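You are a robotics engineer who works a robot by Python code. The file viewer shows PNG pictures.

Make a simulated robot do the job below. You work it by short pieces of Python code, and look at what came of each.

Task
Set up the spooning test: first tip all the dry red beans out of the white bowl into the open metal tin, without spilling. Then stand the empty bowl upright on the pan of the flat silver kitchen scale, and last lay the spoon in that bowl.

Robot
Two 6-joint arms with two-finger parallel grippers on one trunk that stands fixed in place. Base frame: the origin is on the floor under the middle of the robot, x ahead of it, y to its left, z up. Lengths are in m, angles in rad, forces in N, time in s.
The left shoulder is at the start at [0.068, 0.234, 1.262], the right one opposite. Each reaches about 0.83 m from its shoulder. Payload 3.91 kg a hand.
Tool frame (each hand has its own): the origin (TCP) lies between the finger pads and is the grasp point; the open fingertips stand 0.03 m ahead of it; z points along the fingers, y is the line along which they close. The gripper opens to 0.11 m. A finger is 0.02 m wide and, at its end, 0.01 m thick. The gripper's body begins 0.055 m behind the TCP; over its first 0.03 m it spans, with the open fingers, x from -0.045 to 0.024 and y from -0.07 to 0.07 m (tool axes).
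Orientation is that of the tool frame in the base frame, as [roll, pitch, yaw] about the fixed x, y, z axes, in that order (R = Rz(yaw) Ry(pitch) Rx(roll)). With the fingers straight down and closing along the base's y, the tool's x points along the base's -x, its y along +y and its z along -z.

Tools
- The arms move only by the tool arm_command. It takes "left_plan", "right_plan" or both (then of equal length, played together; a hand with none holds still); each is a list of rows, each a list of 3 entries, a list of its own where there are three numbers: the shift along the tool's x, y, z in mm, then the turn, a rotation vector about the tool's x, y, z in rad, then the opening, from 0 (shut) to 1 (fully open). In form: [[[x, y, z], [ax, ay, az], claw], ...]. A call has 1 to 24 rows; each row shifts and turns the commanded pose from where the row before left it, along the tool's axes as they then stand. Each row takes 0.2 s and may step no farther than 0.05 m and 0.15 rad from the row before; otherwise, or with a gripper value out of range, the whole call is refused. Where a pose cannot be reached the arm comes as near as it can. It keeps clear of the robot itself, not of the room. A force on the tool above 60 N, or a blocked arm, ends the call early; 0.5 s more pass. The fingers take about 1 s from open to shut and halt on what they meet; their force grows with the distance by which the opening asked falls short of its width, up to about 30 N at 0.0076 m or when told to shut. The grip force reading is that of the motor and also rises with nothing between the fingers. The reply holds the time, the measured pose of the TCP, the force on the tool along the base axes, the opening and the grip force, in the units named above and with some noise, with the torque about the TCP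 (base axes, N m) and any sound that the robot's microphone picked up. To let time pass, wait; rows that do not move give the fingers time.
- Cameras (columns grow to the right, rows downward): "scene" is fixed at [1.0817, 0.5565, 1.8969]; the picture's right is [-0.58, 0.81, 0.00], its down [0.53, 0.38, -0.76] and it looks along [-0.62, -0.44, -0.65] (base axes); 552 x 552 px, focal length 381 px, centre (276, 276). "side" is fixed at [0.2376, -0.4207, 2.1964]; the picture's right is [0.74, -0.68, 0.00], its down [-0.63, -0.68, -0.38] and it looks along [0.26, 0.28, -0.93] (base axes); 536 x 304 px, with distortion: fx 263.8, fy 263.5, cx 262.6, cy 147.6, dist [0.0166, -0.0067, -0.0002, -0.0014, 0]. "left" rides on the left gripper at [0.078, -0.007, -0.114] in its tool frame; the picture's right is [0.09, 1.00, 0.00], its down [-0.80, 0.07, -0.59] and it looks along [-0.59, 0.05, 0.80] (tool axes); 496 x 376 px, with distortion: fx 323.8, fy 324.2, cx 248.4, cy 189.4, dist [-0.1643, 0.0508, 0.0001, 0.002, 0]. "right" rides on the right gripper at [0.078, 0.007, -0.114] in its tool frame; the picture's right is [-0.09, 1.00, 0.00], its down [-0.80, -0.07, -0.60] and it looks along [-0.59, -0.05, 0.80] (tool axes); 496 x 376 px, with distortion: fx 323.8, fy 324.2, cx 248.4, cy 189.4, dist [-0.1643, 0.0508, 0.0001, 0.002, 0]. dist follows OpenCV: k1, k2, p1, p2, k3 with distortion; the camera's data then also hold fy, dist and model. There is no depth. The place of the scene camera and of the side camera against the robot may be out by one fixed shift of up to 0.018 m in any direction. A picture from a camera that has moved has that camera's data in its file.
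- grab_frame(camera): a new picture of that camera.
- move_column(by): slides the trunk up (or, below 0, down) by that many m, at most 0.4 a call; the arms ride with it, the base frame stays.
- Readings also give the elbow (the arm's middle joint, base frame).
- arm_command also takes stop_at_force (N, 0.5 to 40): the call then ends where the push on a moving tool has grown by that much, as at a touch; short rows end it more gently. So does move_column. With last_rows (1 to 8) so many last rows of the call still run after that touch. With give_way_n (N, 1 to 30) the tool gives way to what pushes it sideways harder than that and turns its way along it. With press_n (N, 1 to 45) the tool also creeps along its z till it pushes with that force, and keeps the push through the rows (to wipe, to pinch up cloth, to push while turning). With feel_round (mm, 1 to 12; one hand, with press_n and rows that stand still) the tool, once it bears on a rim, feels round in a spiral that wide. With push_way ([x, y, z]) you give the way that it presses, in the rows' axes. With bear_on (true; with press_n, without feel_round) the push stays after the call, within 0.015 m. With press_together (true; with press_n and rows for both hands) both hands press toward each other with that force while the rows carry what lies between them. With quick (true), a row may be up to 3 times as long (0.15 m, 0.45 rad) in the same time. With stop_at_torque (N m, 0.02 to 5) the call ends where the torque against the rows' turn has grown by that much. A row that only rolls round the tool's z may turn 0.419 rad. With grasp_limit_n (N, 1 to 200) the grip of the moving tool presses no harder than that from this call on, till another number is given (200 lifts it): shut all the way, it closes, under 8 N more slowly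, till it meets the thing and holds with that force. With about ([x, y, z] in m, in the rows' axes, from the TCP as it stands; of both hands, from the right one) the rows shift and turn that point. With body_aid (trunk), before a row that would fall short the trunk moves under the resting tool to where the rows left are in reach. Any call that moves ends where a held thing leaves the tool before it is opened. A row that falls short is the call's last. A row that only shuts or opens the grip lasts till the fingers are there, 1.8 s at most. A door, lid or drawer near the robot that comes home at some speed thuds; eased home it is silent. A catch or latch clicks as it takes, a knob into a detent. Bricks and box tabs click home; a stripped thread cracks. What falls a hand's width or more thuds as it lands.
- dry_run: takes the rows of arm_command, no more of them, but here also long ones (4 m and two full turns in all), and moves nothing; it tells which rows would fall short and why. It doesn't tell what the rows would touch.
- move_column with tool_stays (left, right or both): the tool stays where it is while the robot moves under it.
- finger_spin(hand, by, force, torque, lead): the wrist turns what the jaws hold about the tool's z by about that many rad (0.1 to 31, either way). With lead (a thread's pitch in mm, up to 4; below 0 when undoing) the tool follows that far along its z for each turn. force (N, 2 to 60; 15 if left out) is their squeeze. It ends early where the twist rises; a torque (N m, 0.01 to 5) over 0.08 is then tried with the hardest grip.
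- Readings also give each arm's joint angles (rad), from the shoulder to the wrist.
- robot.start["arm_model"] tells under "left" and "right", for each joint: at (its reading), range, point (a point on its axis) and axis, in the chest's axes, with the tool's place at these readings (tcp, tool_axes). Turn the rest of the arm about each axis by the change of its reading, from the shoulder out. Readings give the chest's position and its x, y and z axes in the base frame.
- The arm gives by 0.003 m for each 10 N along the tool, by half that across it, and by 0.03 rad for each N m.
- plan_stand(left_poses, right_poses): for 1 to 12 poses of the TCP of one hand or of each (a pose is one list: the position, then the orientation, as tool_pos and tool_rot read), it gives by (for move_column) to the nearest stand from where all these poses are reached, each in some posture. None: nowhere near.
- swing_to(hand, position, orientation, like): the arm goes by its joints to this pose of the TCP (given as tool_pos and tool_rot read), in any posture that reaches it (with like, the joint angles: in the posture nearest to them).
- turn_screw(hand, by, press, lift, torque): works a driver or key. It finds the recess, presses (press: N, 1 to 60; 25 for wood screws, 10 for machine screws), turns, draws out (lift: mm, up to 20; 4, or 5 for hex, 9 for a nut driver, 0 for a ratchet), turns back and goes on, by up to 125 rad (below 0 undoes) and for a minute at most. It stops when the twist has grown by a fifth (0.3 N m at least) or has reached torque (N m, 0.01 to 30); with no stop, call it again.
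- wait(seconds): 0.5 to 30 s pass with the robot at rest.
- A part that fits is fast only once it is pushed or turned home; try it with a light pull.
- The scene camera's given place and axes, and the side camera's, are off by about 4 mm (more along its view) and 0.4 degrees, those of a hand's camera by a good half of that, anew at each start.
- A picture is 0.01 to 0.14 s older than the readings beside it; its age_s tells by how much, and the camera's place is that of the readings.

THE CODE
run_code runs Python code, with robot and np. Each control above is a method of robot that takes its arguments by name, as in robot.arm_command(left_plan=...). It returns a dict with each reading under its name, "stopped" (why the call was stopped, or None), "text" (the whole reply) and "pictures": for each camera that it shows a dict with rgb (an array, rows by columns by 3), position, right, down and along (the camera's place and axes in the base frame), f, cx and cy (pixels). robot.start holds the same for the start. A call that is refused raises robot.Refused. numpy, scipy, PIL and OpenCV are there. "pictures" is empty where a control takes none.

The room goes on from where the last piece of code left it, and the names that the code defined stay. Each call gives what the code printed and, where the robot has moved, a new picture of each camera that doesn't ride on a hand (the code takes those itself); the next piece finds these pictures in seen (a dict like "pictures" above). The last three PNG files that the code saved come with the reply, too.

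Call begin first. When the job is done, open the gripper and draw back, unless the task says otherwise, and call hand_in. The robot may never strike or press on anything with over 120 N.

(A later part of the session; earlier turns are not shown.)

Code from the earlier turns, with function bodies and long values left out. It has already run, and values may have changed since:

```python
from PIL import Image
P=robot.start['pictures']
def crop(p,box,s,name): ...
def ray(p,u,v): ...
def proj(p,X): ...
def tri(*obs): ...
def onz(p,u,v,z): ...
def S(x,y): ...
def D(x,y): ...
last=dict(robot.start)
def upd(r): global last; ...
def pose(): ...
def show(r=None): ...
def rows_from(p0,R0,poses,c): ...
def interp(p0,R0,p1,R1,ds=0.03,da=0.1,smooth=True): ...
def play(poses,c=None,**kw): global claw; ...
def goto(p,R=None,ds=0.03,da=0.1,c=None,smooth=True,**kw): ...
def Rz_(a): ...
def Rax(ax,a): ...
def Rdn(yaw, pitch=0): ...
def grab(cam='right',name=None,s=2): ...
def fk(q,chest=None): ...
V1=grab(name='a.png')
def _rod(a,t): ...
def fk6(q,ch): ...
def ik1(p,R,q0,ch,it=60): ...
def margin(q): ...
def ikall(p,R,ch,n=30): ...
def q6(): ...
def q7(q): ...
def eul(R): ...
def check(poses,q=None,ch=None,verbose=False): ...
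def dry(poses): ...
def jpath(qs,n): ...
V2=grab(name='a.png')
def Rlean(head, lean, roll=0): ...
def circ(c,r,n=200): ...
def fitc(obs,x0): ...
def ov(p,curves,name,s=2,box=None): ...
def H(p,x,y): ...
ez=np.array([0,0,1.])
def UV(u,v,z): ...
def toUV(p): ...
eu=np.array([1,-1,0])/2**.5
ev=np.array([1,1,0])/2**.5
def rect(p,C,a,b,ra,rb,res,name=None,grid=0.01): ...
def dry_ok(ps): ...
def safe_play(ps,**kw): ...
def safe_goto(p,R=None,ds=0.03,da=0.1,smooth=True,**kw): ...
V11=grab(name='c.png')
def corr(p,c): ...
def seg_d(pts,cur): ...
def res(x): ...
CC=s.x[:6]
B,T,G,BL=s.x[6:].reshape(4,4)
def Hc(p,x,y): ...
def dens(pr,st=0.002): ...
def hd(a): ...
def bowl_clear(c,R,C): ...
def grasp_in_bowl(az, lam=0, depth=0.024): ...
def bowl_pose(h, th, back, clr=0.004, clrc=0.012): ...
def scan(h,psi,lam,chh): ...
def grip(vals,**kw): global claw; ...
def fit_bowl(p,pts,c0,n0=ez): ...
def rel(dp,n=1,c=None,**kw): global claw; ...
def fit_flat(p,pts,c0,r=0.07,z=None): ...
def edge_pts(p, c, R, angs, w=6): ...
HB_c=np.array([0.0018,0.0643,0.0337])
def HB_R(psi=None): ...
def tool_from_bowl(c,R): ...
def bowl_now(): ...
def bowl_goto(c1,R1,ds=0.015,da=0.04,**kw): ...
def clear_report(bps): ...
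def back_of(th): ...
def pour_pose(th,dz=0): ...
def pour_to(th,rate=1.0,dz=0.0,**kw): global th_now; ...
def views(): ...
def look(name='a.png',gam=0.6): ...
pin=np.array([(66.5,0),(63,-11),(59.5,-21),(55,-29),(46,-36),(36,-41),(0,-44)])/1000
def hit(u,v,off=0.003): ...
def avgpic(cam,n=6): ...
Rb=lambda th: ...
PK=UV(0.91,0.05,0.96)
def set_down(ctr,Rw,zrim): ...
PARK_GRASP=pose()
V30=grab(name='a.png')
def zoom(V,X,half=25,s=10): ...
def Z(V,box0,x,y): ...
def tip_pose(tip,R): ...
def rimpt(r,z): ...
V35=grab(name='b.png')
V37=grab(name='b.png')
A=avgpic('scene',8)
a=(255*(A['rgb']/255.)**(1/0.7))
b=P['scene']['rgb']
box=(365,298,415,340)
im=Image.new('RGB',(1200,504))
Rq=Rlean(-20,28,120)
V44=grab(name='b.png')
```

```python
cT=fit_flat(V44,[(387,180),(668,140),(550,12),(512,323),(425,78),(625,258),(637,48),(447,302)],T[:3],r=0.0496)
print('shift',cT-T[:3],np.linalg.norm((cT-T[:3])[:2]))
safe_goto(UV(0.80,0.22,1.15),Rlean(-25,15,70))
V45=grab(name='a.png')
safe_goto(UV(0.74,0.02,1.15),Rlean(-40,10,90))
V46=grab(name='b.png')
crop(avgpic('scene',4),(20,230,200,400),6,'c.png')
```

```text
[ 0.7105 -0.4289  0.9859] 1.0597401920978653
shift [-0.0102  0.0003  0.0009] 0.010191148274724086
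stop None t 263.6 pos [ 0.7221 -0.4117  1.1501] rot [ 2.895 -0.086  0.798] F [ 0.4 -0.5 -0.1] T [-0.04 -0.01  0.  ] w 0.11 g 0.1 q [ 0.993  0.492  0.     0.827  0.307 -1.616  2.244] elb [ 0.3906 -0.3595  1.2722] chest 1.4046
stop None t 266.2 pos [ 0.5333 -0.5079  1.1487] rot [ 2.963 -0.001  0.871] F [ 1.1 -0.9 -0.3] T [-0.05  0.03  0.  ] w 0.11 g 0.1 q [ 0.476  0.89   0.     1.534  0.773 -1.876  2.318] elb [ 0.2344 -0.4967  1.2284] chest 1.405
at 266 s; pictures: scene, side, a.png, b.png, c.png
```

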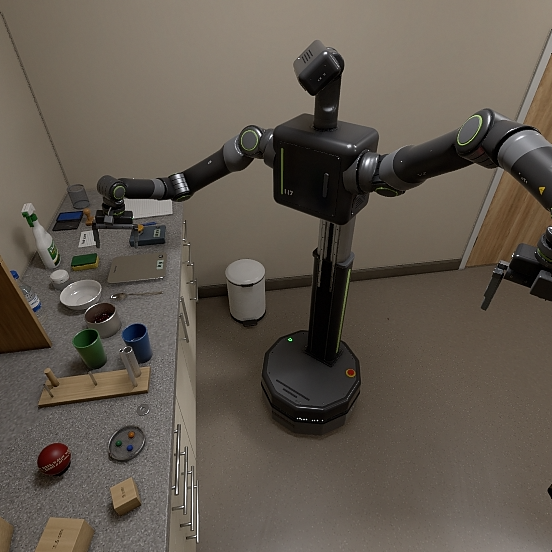

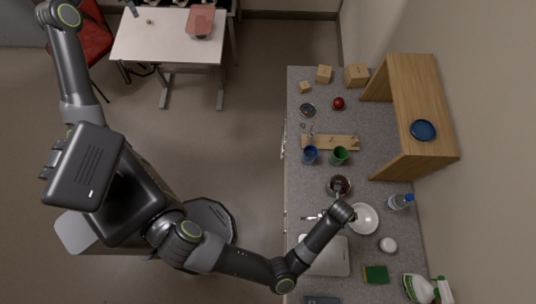

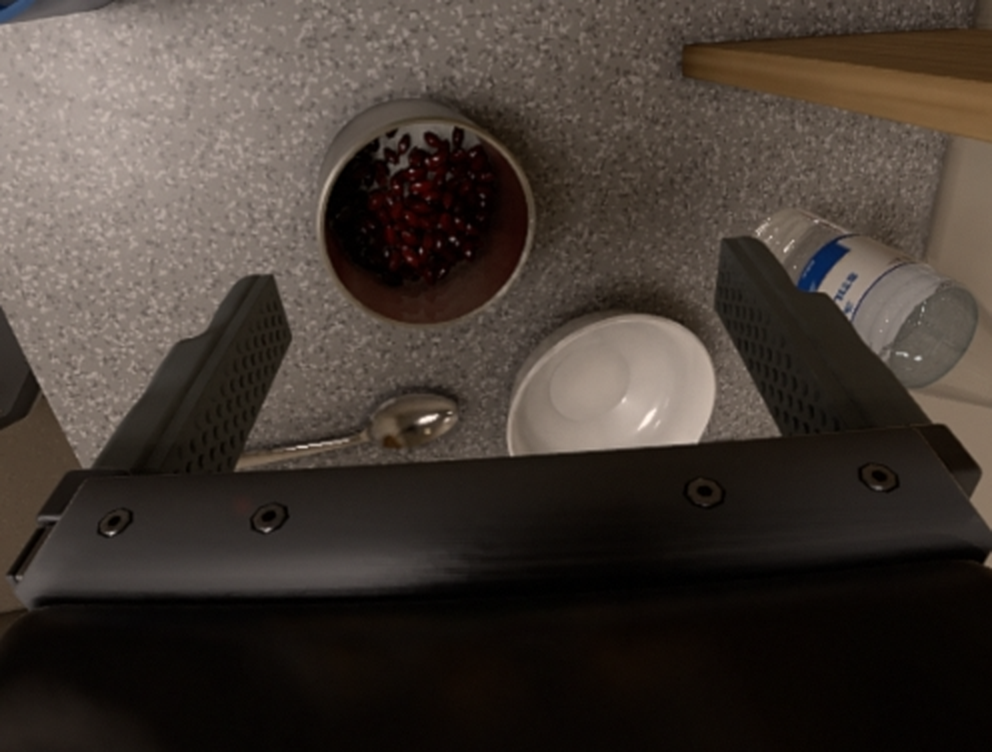

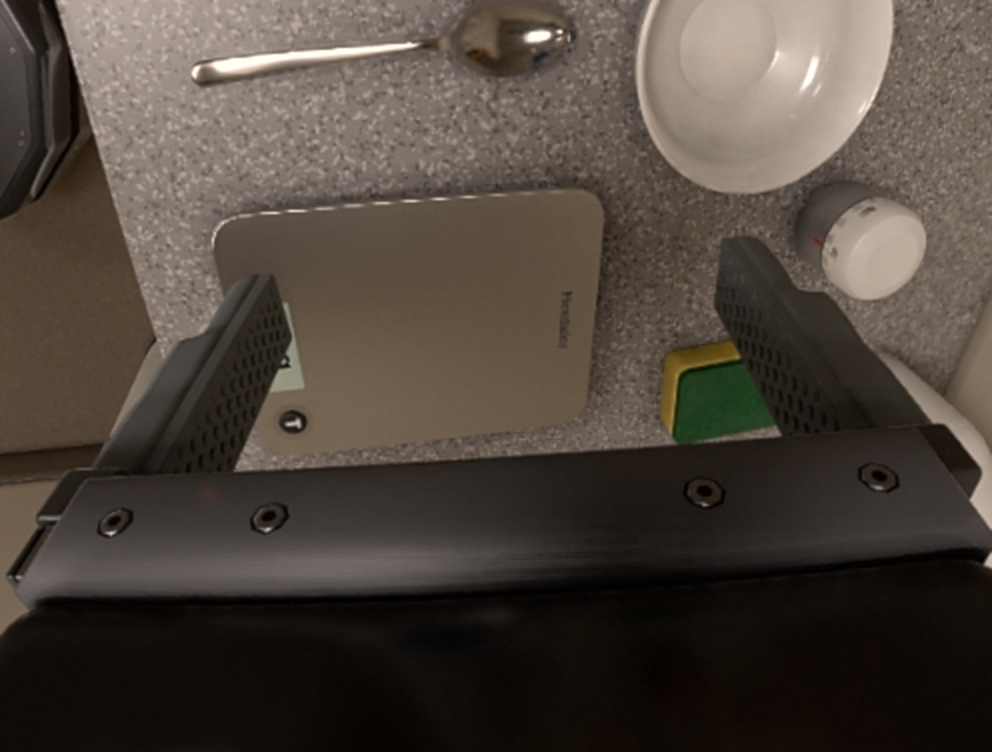

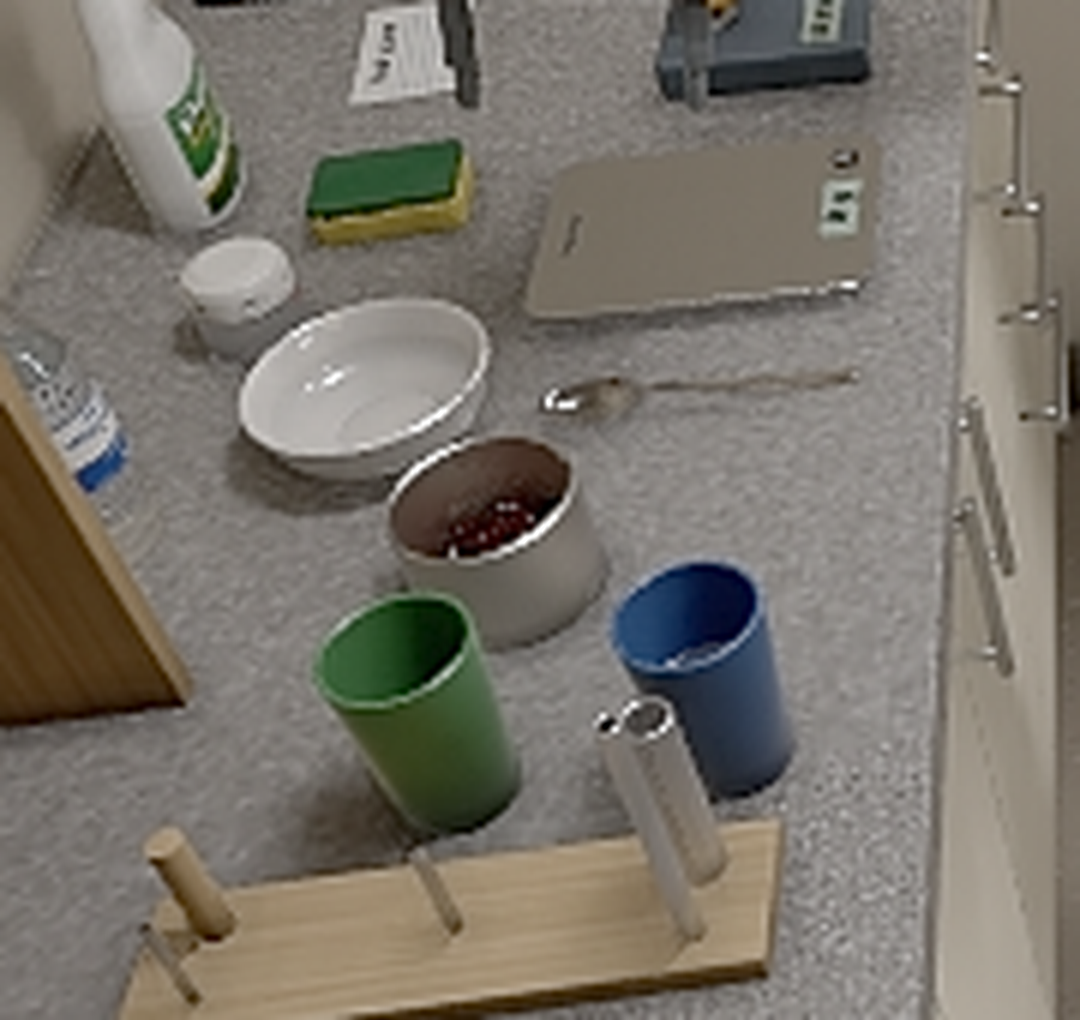

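```python
T[:2]=cT[:2]
btn=tri(Hc(V46,292,421),Hc(V1,171,122),Hc(P['right'],245,157));print(btn,toUV(btn[0]))
print('logo',toUV(tri(Hc(V46,565,320),Hc(V2,937,377))[0]))
rect(corr(V46,CC),np.array([0,0,0.924]),eu,ev,(0.56,1.0),(-0.26,0.12),0.0005,'a.png',grid=0.02)
cb=fit_flat(V46,[(893,15),(750,193),(642,70),(655,145),(850,125),(700,183),(657,0)],PK);print(toUV(cb))
print(toUV(PARK_GRASP[0]+PARK_GRASP[1]@HB_c))
```

```text
(array([ 0.3393, -0.5704,  0.9302]), [0.0019, 0.0002, 0.0017]) [ 0.6433 -0.1634  0.9302]
logo [ 0.8165 -0.1048  0.9344]
[ 0.6777 -0.6102  0.951 ] 2.521279711318261
[0.9107 0.0477 0.951 ]
[0.9089 0.0508 0.9562]
at 266 s; pictures: a.png
```

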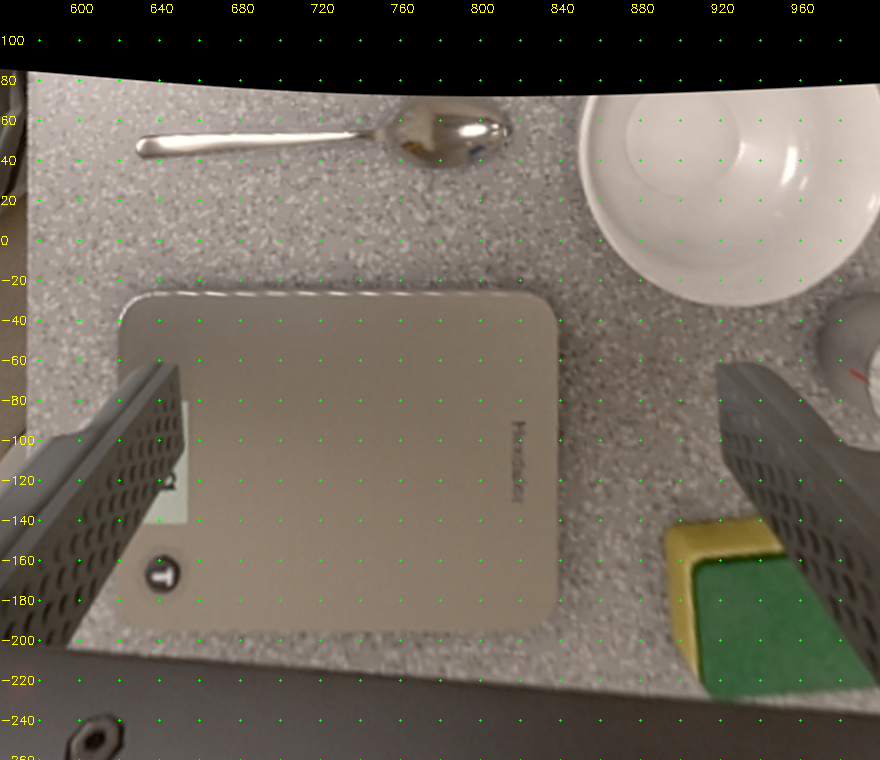

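```python
pg,Rg=PARK_GRASP
safe_goto(pg-Rg[:,2]*0.10,Rg,c=0.24)
safe_goto(pg-Rg[:,2]*0.035,Rg,ds=0.015)
V47=grab();ov(corr(V47,CC),[circ(pg+Rg@HB_c,0.07,90)],'a.png')
```

```text
stop None t 267.9 pos [ 0.605  -0.5319  1.0598] rot [2.807 0.14  0.915] F [-0.3  0.7  0.4] T [0.01 0.02 0.06] w 0.0261 g 0.2 q [ 0.578  0.653  0.     1.154  0.307 -1.567  2.061] elb [ 0.2819 -0.4286  1.1933] chest 1.405
stop None t 269.6 pos [ 0.6149 -0.5531  0.9996] rot [2.807 0.14  0.915] F [ 0.4 -0.1 -0.6] T [0.03 0.   0.01] w 0.0261 g 0.0 q [ 0.621  0.614  0.     0.871  0.274 -1.333  1.998] elb [ 0.2975 -0.4188  1.1927] chest 1.4044
at 270 s; pictures: scene, side, a.png
```

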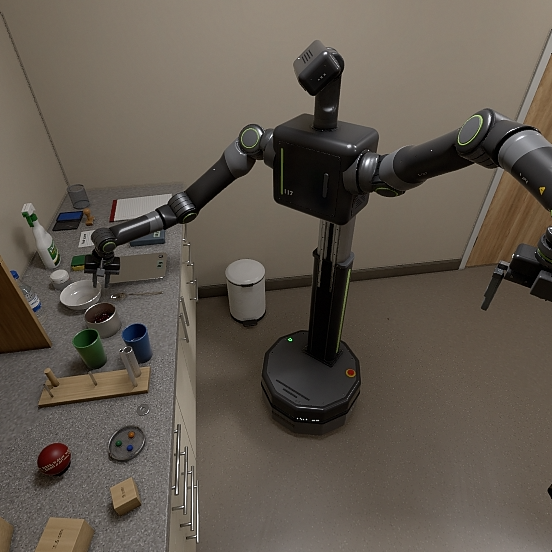

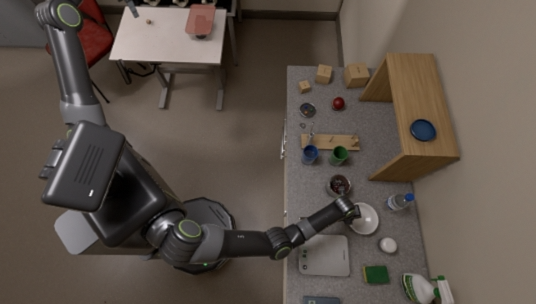

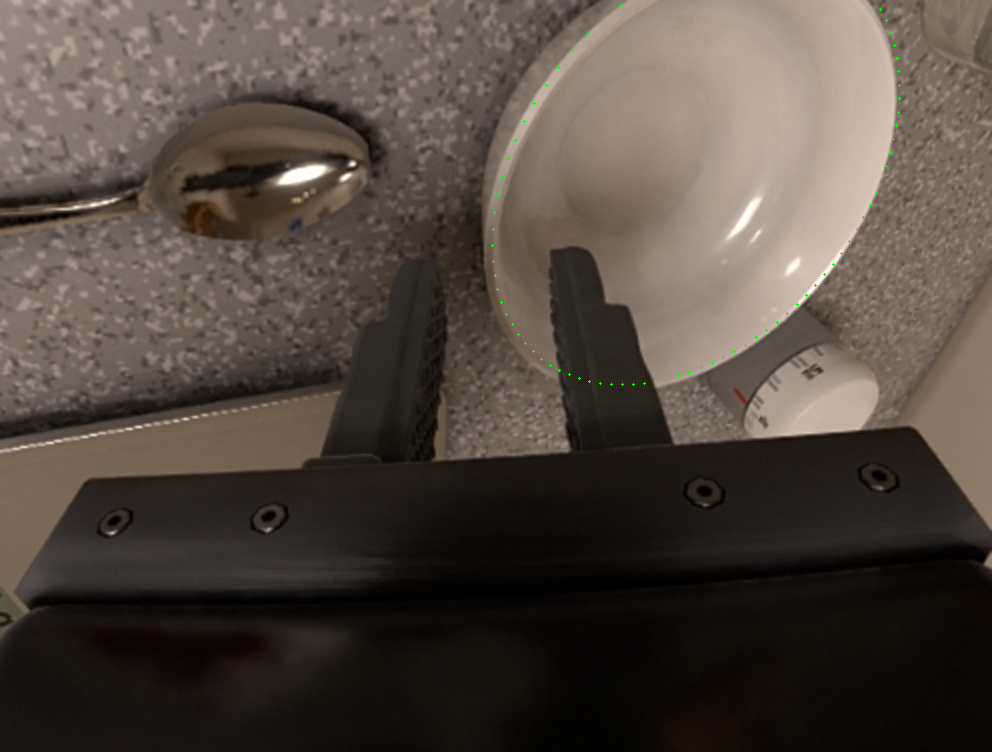

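```python
safe_goto(pg,Rg,ds=0.008,stop_at_force=5)
assert not last['stopped']
grip([0.17,0.12,0.12]);grip([0.07,0.07,0.07]);grip([0.0]*5)
r=upd(robot.wait(seconds=1));print(r['right_mean force'],r['right_wrist_torque'])
zrim0=bowl_now()[0][2]
for i in range(5):
    r=rel([0,0,0.008],3)
    if r['right_width']>0.005 or r['stopped']: print(r['text']);break
r=upd(robot.wait(seconds=1.5));print(r['right_mean force'],r['right_wrist_torque'],zrim0)
look('a.png',0.9)
```

```text
stop None t 271.8 pos [ 0.6237 -0.5627  0.9669] rot [2.805 0.14  0.915] F [1.2 0.8 1.5] T [0.   0.06 0.  ] w 0.0261 g 0.1 q [ 0.689  0.59   0.     0.639  0.253 -1.166  1.955] elb [ 0.3156 -0.409   1.2034] chest 1.4045
stop None t 273.3 pos [ 0.621  -0.5628  0.9675] rot [2.803 0.139 0.914] F [-0.6  0.   0.3] T [-0.01 -0.01  0.  ] w 0.0129 g 0.1 q [ 0.681  0.59   0.     0.654  0.253 -1.171  1.96 ] elb [ 0.3145 -0.4087  1.2005] chest 1.4044
stop None t 274.4 pos [ 0.6211 -0.563   0.9674] rot [2.803 0.142 0.914] F [-0.4 -0.3 -0.1] T [ 0.03 -0.01 -0.02] w 0.008 g 0.2 q [ 0.682  0.59   0.     0.649  0.251 -1.171  1.958] elb [ 0.3157 -0.407   1.2015] chest 1.4044
stop None t 276.1 pos [ 0.6215 -0.563   0.9675] rot [2.802 0.137 0.915] F [ 0.2 -0.7  0.5] T [-0.05  0.06  0.02] w 0.0033 g 29.9 q [ 0.681  0.59   0.     0.653  0.257 -1.168  1.957] elb [ 0.3133 -0.4092  1.2017] chest 1.4045
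[0.75, -0.19, 0.43] [-0.07, -0.01, 0.05]
stop None t 278.1 pos [ 0.6237 -0.5617  0.9762] rot [2.804 0.137 0.915] F [-0.6  0.  -0.8] T [0.1  0.11 0.02] w 0.0033 g 30.3 q [ 0.668  0.599  0.     0.707  0.26  -1.211  1.965] elb [ 0.3099 -0.4096  1.2012] chest 1.4044
stop None t 279.0 pos [ 0.6212 -0.5628  0.982 ] rot [2.804 0.137 0.915] F [ 0.1  1.4 -2.6] T [0.08 0.12 0.02] w 0.0033 g 30.1 q [ 0.663  0.606  0.     0.737  0.267 -1.236  1.967] elb [ 0.3078 -0.4133  1.1966] chest 1.4044
stop None t 279.8 pos [ 0.6211 -0.5619  0.992 ] rot [2.804 0.137 0.915] F [-0.5 -0.2 -2.4] T [0.07 0.09 0.  ] w 0.0033 g 30.2 q [ 0.654  0.616  0.     0.777  0.274 -1.269  1.972] elb [ 0.3071 -0.4162  1.1999] chest 1.4044
stop None t 280.7 pos [ 0.6207 -0.5638  0.9989] rot [2.804 0.137 0.915] F [ 1.3 -0.5 -2.9] T [0.08 0.13 0.  ] w 0.0033 g 29.8 q [ 0.653  0.621  0.     0.805  0.278 -1.295  1.976] elb [ 0.3046 -0.4186  1.1985] chest 1.4044
stop None t 281.8 pos [ 0.6211 -0.5615  1.008 ] rot [2.804 0.137 0.915] F [-0.4 -0.6 -1.3] T [0.08 0.12 0.03] w 0.0033 g 30.0 q [ 0.651  0.628  0.     0.831  0.283 -1.321  1.977] elb [ 0.3028 -0.4197  1.2027] chest 1.4044
[0.18, 0.06, -2.31] [0.1, 0.12, 0.01] 0.9569943306218236
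at 283 s; pictures: scene, side, a.png
```

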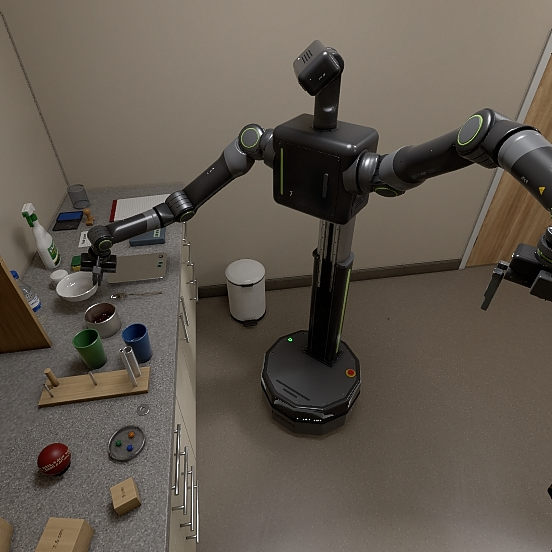

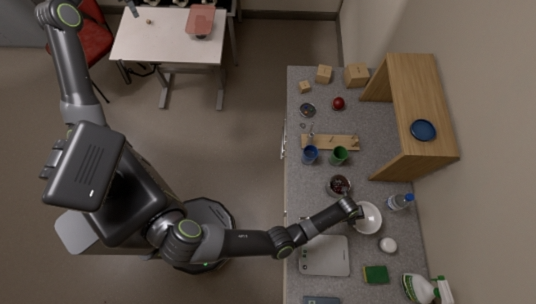

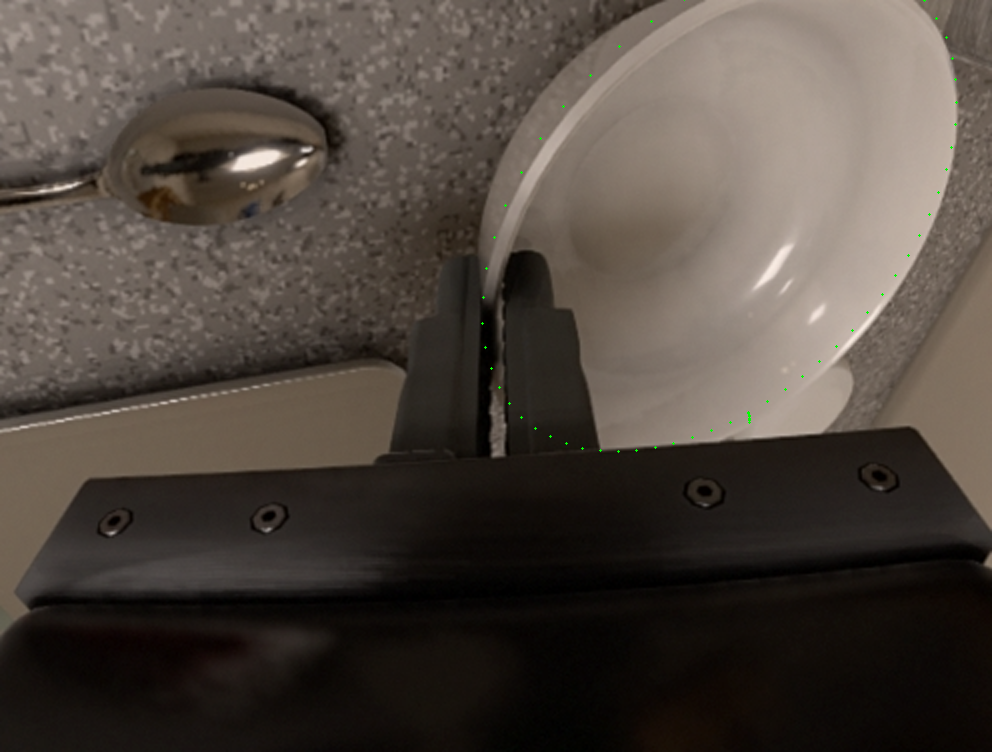

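```python
c,Rw=bowl_now();SC=UV(0.742,-0.108,1.02)
bowl_goto(c+ez*0.025,Rw)
bowl_goto(SC,Rw,ds=0.015)
look('a.png',0.9)
set_down(SC,Rw,0.981)
look('b.png',0.9)
```

```text
stop None t 284.4 pos [ 0.6211 -0.5624  1.0329] rot [2.804 0.137 0.915] F [-0.8  0.4 -2.3] T [ 0.09  0.14 -0.02] w 0.0033 g 30.6 q [ 0.648  0.654  0.     0.911  0.302 -1.4    1.986] elb [ 0.3006 -0.4281  1.2039] chest 1.4047
stop None t 290.1 pos [ 0.3919 -0.5573  1.0306] rot [2.804 0.137 0.915] F [-0.2  0.1 -1.1] T [ 0.07  0.12 -0.02] w 0.0033 g 30.1 q [-0.131  1.014  0.     1.812  0.661 -1.44   2.398] elb [ 0.0666 -0.532   1.2201] chest 1.4042
stop None t 291.4 pos [ 0.3921 -0.5568  0.9981] rot [2.805 0.137 0.915] F [ 0.7  0.3 -2.4] T [0.08 0.13 0.  ] w 0.0033 g 29.8 q [-0.127  0.923  0.     1.747  0.583 -1.403  2.344] elb [ 0.064  -0.5116  1.1949] chest 1.4043
stop None t 292.1 pos [ 0.3921 -0.5573  0.9974] rot [2.804 0.137 0.915] F [ 0.4  0.  -2.3] T [0.09 0.15 0.01] w 0.0033 g 30.2 q [-0.127  0.922  0.     1.744  0.581 -1.4    2.342] elb [ 0.0633 -0.514   1.1909] chest 1.4042
    -1.84 [0.09, 0.14, 0.05] 0.9868
stop None t 293.3 pos [ 0.392  -0.5579  0.9959] rot [2.805 0.137 0.915] F [-1.1  0.4 -2.8] T [ 0.09  0.11 -0.03] w 0.0033 g 30.1 q [-0.127  0.922  0.     1.74   0.579 -1.398  2.34 ] elb [ 0.0633 -0.514   1.1909] chest 1.4042
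    -1.65 [0.12, 0.13, -0.01] 0.9854
stop None t 294.3 pos [ 0.3911 -0.5582  0.9938] rot [2.804 0.137 0.915] F [-0.5 -0.1 -2.1] T [ 0.06  0.11 -0.01] w 0.0033 g 30.2 q [-0.127  0.918  0.     1.738  0.576 -1.396  2.339] elb [ 0.0623 -0.5138  1.1911] chest 1.4042
    -2.02 [0.11, 0.1, 0.04] 0.9831
stop None t 295.4 pos [ 0.3908 -0.5581  0.9934] rot [2.804 0.137 0.915] F [ 0.6  0.4 -2.9] T [0.09 0.09 0.01] w 0.0033 g 29.8 q [-0.127  0.916  0.     1.738  0.576 -1.395  2.339] elb [ 0.0623 -0.5138  1.1911] chest 1.4042
    -2.34 [0.1, 0.12, -0.02] 0.9826
stop None t 296.7 pos [ 0.3915 -0.5563  0.9931] rot [2.804 0.137 0.915] F [ 0.7 -0.5 -2.2] T [0.1  0.14 0.01] w 0.0033 g 30.1 q [-0.126  0.911  0.     1.731  0.571 -1.393  2.334] elb [ 0.0637 -0.5119  1.1899] chest 1.4042
    -1.84 [0.06, 0.13, 0.01] 0.9825
stop None t 297.9 pos [ 0.3911 -0.5564  0.9926] rot [2.804 0.137 0.915] F [ 0.5 -0.4 -1.4] T [ 0.12  0.13 -0.01] w 0.0033 g 30.1 q [-0.127  0.909  0.     1.731  0.569 -1.391  2.334] elb [ 0.0637 -0.5119  1.1899] chest 1.4042
    -2.17 [0.09, 0.13, 0.0] 0.9806
stop None t 298.8 pos [ 0.3915 -0.5573  0.9909] rot [2.804 0.137 0.915] F [ 0.4 -0.7 -2.1] T [0.11 0.08 0.02] w 0.0033 g 29.7 q [-0.126  0.909  0.     1.728  0.569 -1.389  2.332] elb [ 0.0637 -0.5119  1.1899] chest 1.4042
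    -2.08 [0.08, 0.1, 0.03] 0.9806
stop None t 299.9 pos [ 0.3914 -0.5572  0.988 ] rot [2.804 0.137 0.915] F [ 0.6  0.  -1.7] T [0.12 0.14 0.03] w 0.0033 g 29.6 q [-0.126  0.902  0.     1.724  0.562 -1.388  2.328] elb [ 0.0627 -0.5057  1.1865] chest 1.4042
    -2.25 [0.11, 0.14, 0.01] 0.9773
stop None t 301.2 pos [ 0.3911 -0.557   0.9899] rot [2.804 0.137 0.915] F [-0.1 -0.2 -2.1] T [0.11 0.11 0.  ] w 0.0033 g 29.7 q [-0.126  0.901  0.     1.723  0.562 -1.386  2.328] elb [ 0.0618 -0.5076  1.188 ] chest 1.4043
    -1.98 [0.12, 0.08, 0.01] 0.9771
stop None t 302.2 pos [ 0.3904 -0.5585  0.9857] rot [2.805 0.137 0.915] F [-1.4 -0.6 -1.8] T [ 0.06  0.13 -0.03] w 0.0033 g 29.2 q [-0.124  0.895  0.     1.717  0.559 -1.384  2.323] elb [ 0.0664 -0.507   1.186 ] chest 1.4042
    -1.41 [0.1, 0.1, 0.01] 0.9751
stop None t 303.3 pos [ 0.3909 -0.5569  0.9852] rot [2.8   0.14  0.914] F [ 0.4  0.3 -1.5] T [0.06 0.04 0.01] w 0.0033 g 30.2 q [-0.124  0.892  0.     1.717  0.553 -1.381  2.323] elb [ 0.0648 -0.5088  1.1851] chest 1.4043
    -1.12 [0.02, 0.07, -0.02] 0.9759
stop None t 304.5 pos [ 0.3928 -0.5559  0.9862] rot [2.799 0.139 0.916] F [-1.5  0.1  0.5] T [0.03 0.02 0.  ] w 0.0033 g 29.5 q [-0.124  0.888  0.     1.716  0.548 -1.381  2.321] elb [ 0.0649 -0.5061  1.1799] chest 1.405
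    1.47 [0.01, -0.01, 0.02] 0.9759
at 305 s; pictures: scene, side, a.png, b.png
```

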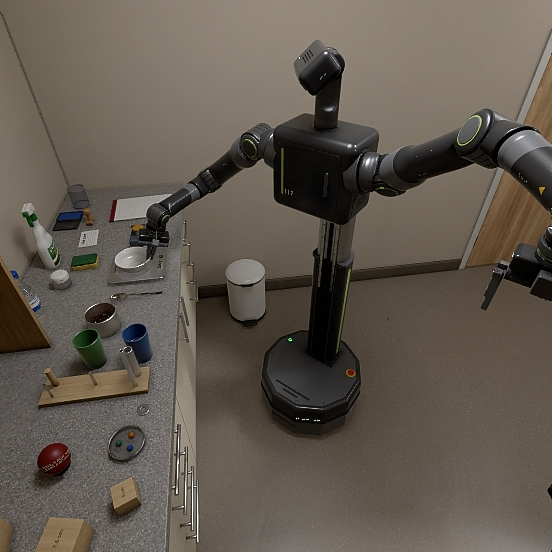

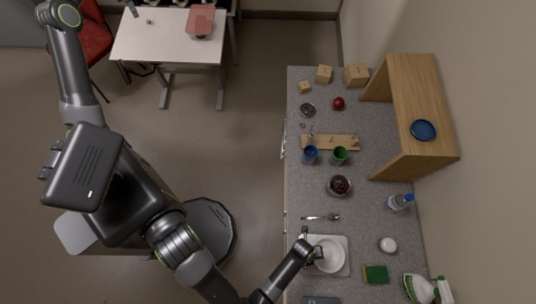

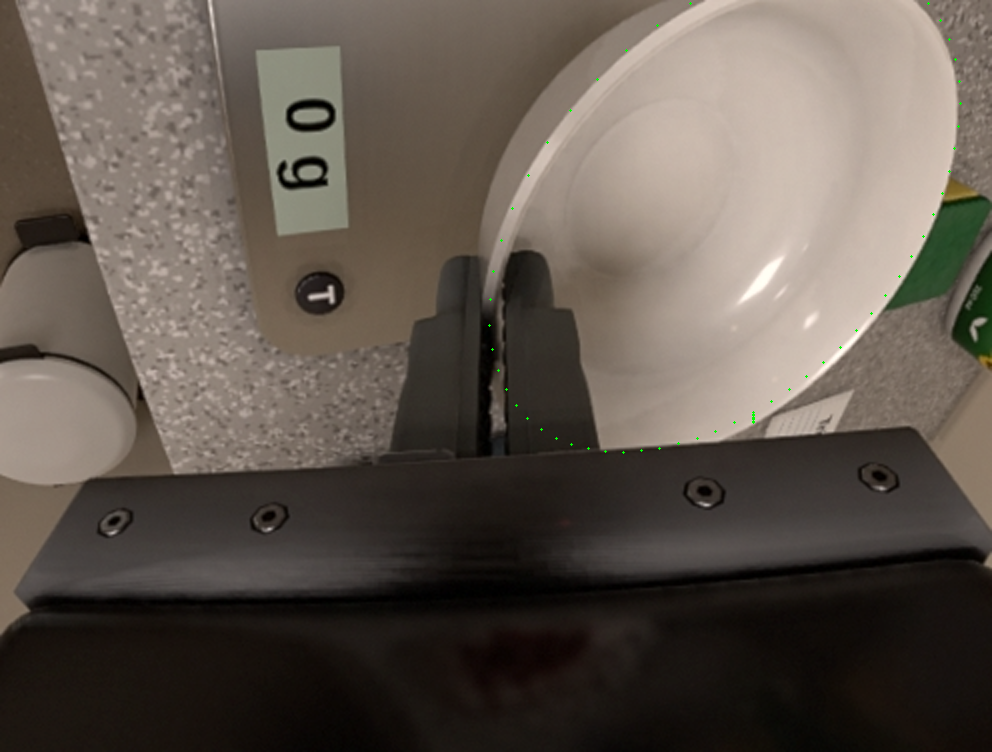

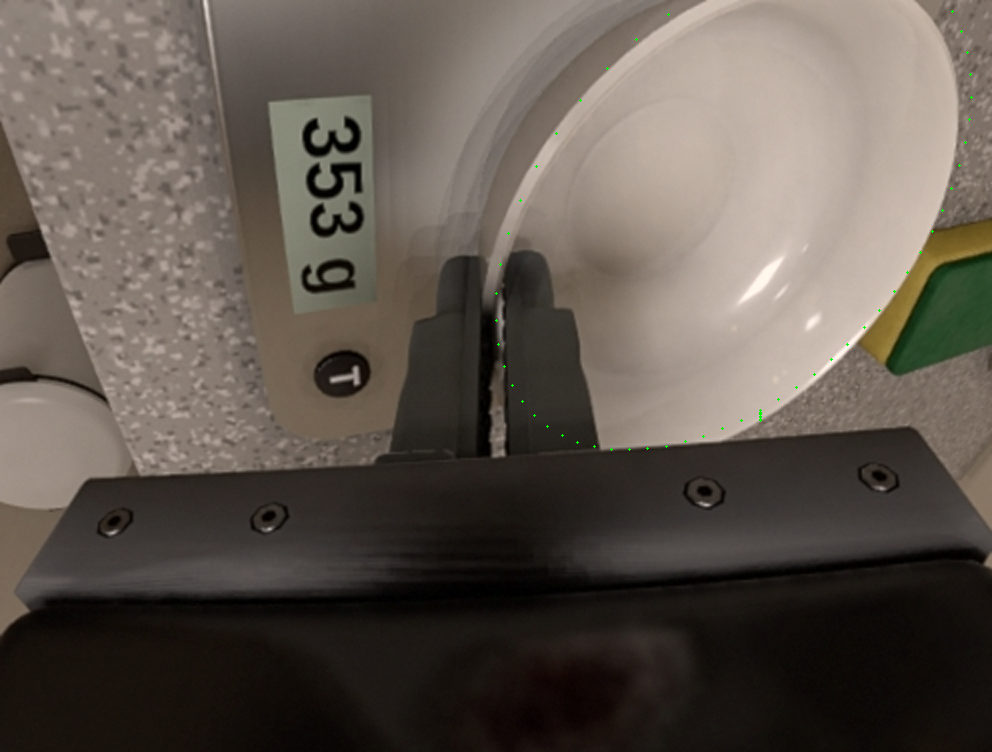

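```python
grip([0.08,0.08,0.15,0.24,0.24,0.24])
BS=bowl_now()[0];p,R=pose()
safe_goto(p-R[:,2]*0.06,R,ds=0.012)
V48=grab();ov(corr(V48,CC),[circ(BS,0.07,90)],'a.png')
r=upd(robot.move_column(by=0.03));show()
safe_goto(UV(0.71,0.03,1.06),Rlean(-43,10,135),c=0.5)
safe_goto(UV(0.72,0.05,1.03),Rlean(-43,5,180))
V49=grab(name='b.png')
```

```text
stop None t 307.4 pos [ 0.3918 -0.5566  0.9828] rot [2.801 0.14  0.914] F [ 0.3 -0.1  0. ] T [ 0.02 -0.01 -0.03] w 0.0269 g 0.1 q [-0.12   0.885  0.     1.71   0.546 -1.382  2.32 ] elb [ 0.0628 -0.5051  1.183 ] chest 1.405
stop None t 309.5 pos [ 0.3801 -0.5377  1.0409] rot [2.801 0.14  0.914] F [ 0.8  0.7 -0.2] T [0.   0.01 0.02] w 0.0269 g 0.0 q [-0.161  1.026  0.     1.906  0.658 -1.485  2.461] elb [ 0.0563 -0.535   1.2241] chest 1.405
stop None t 310.5 pos [ 0.381  -0.538   1.0705] rot [2.804 0.14  0.914] F [ 0.   0.  -0.6] T [0.01 0.   0.02] w 0.0269 g 0.1 q [-0.162  1.033  0.     1.911  0.665 -1.485  2.466] elb [ 0.0572 -0.5355  1.2541] chest 1.4315
stop None t 313.2 pos [ 0.5251 -0.4806  1.0618] rot [3.014 0.122 1.6  ] F [ 0.4  0.  -0.5] T [-0.03  0.02 -0.01] w 0.0547 g 0.2 q [ 0.344  0.7    0.     1.48   0.572 -1.702  1.536] elb [ 0.2102 -0.4524  1.1907] chest 1.4325
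stop None t 315.9 pos [ 0.5422 -0.4742  1.0271] rot [3.14  0.091 2.386] F [-0.3  0.2  0.8] T [-0.06  0.01 -0.03] w 0.0547 g 0.2 q [ 0.421  0.63   0.     1.279  0.543 -1.667  0.681] elb [ 0.2393 -0.432   1.1841] chest 1.4325
at 316 s; pictures: scene, side, a.png, b.png
```

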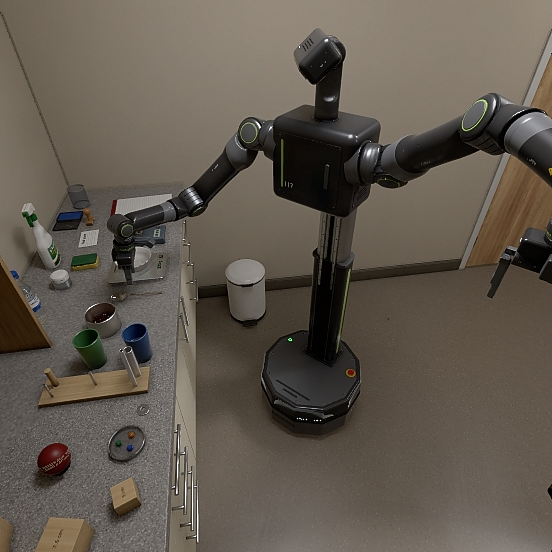

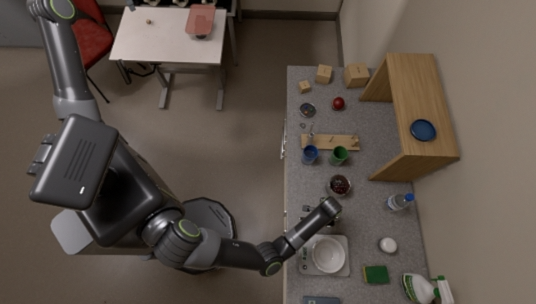

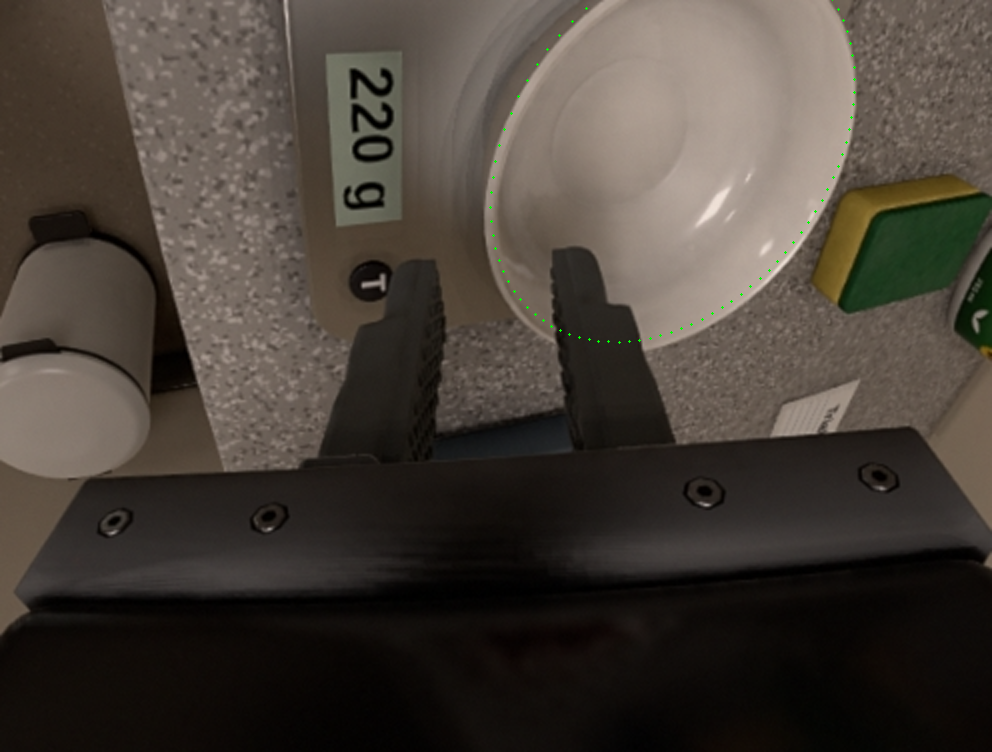

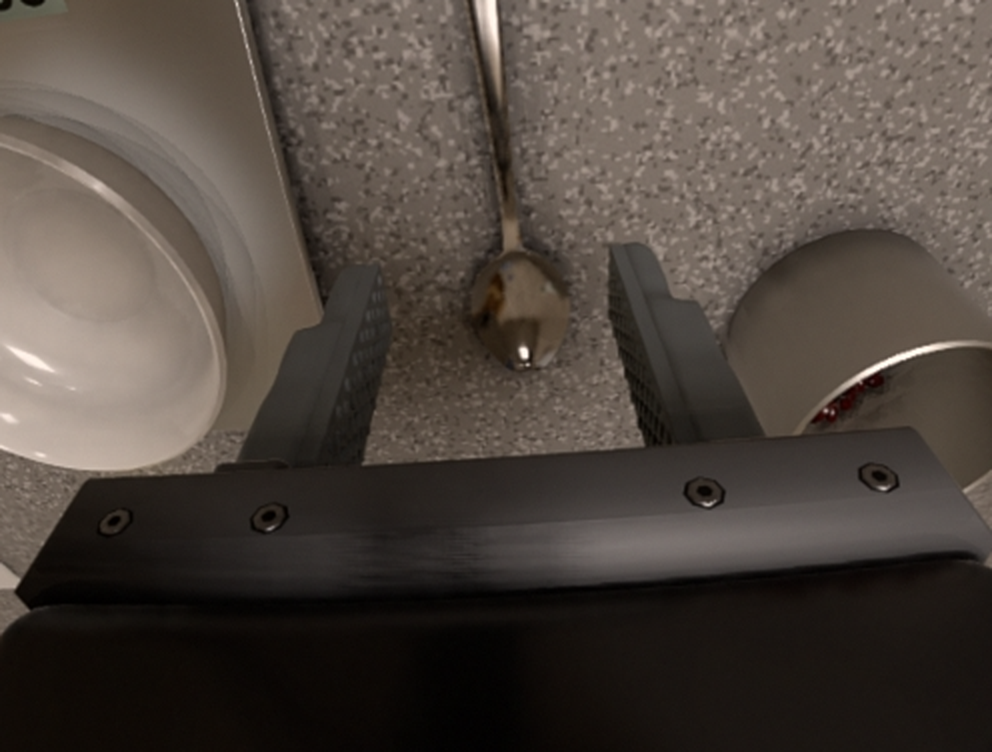

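```python
i1=rect(corr(V49,CC),np.array([0,0,0.921]),eu,ev,(0.61,0.83),(0.02,0.09),0.0002,grid=0.01)
i2=rect(corr(V37,CC),np.array([0,0,0.921]),eu,ev,(0.61,0.83),(0.02,0.09),0.0002,grid=0.01)
i3=rect(corr(V46,CC),np.array([0,0,0.921]),eu,ev,(0.61,0.83),(0.02,0.09),0.0002,grid=0.01)
Image.fromarray(np.vstack([i1,i2,i3])).save('a.png')
for V in (V49,V37,V46,V11,V30,V44):print(toUV(V['position']))
i1=rect(corr(V11,CC),np.array([0,0,0.921]),eu,ev,(0.61,0.83),(0.02,0.09),0.0002,grid=0.01)
i2=rect(corr(V30,CC),np.array([0,0,0.921]),eu,ev,(0.61,0.83),(0.02,0.09),0.0002,grid=0.01)
i3=rect(corr(V35,CC),np.array([0,0,0.921]),eu,ev,(0.61,0.83),(0.02,0.09),0.0002,grid=0.01)
Image.fromarray(np.vstack([i1,i2,i3])).save('b.png')
```

```text
[0.6303 0.0523 1.1346]
[0.6385 0.15   1.1138]
[0.7157 0.0941 1.2623]
[0.5974 0.1643 1.2251]
[0.7024 0.2339 1.1914]
[0.6975 0.2336 1.1631]
at 316 s; pictures: a.png, b.png
```

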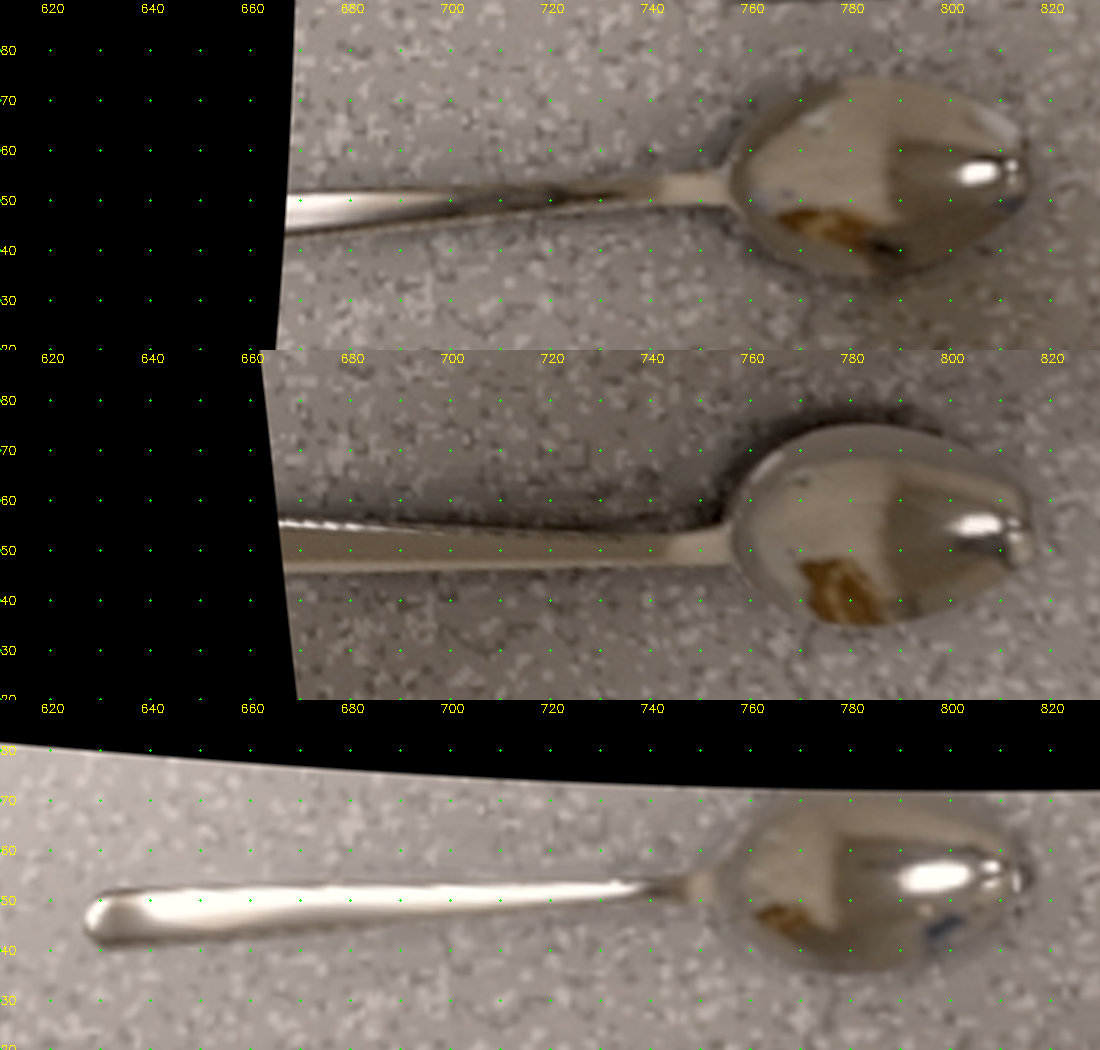

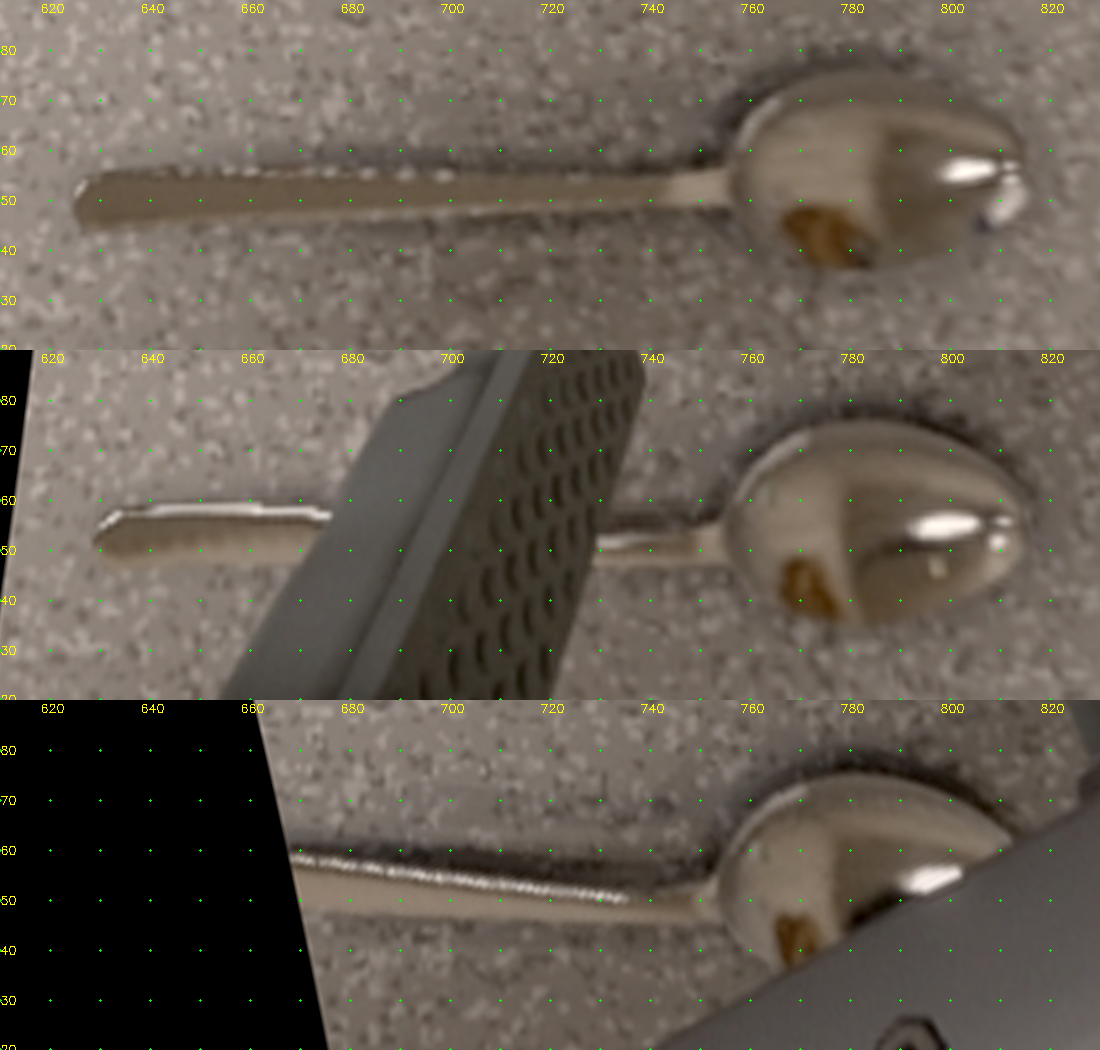

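```python
cb=fit_flat(V48,[(856,95),(835,0),(835,190),(770,285),(700,332),(650,347),(598,0),(530,80),(488,210),(505,295),(545,335)],BS,z=0.976);BS=np.array([cb[0],cb[1],0.976]);print(toUV(BS))
SH=-41.9;LS=14
Rs=Rlean(SH,LS,180);tipS=UV(0.724,0.0512,0.9140)
GS=tip_pose(tipS,Rs)
# spoon underside, in (s along from u=.724, lateral, h above counter)
und=np.array([(91,12),(83,5),(71,1),(61,0),(49,2),(39,7),(33,11),(21,12.5),(-4,9.5),(-54,3.5),(-94,0)])/1000
und=dens(und,0.001)
def gap(x0,z0,beta):
    b=np.radians(beta);X=x0+und[:,0]*np.cos(b)+und[:,1]*np.sin(b);Zz=z0-und[:,0]*np.sin(b)+und[:,1]*np.cos(b)
    surf=np.interp(np.abs(X),np.r_[pin[::-1,0],0.0705,0.071],np.r_[pin[::-1,1],0,-0.05])
    g=Zz-surf;return g[X>-0.03].min(),g[X<=-0.03].min()
from scipy.optimize import fsolve
for x0 in [-0.05,-0.045,-0.04,-0.035,-0.03,-0.025]:
    z0,be=fsolve(lambda y:gap(x0,y[0],y[1]),[-0.018,21]);print(x0,round(z0,4),round(be,1),'com h',round(z0-0.012*np.sin(np.radians(be)),4))
safe_goto(GS+ez*0.04,Rs,c=0.25)
V50=grab(name='a.png')
safe_goto(GS,Rs,ds=0.008,stop_at_force=3)
V51=grab(name='b.png')
```

```text
[ 0.4466 -0.5998  0.9724] 2.735839754951964
[ 0.7399 -0.1083  0.976 ]
-0.05 -0.0148 22.2 com h -0.0194
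-0.045 -0.0157 20.9 com h -0.0199
-0.04 -0.0156 18.3 com h -0.0193
-0.035 -0.0148 15.3 com h -0.018
-0.03 -0.0116 9.4 com h -0.0135
-0.025 -0.007 3.1 com h -0.0077
stop None t 317.6 pos [ 0.5407 -0.4721  0.9842] rot [-3.137  0.241  2.413] F [-1.   0.4 -0.4] T [-0.03 -0.02 -0.03] w 0.028 g 0.0 q [ 0.339  0.557  0.     1.297  0.387 -1.473  0.668] elb [ 0.2146 -0.4135  1.1637] chest 1.4325
stop None t 319.8 pos [ 0.5444 -0.4719  0.9425] rot [3.138 0.241 2.411] F [0.2 0.3 0.2] T [-0.02  0.01  0.03] w 0.028 g 0.0 q [ 0.347  0.511  0.     1.159  0.356 -1.344  0.635] elb [ 0.2193 -0.3993  1.1547] chest 1.4325
at 320 s; pictures: scene, side, a.png, b.png
```

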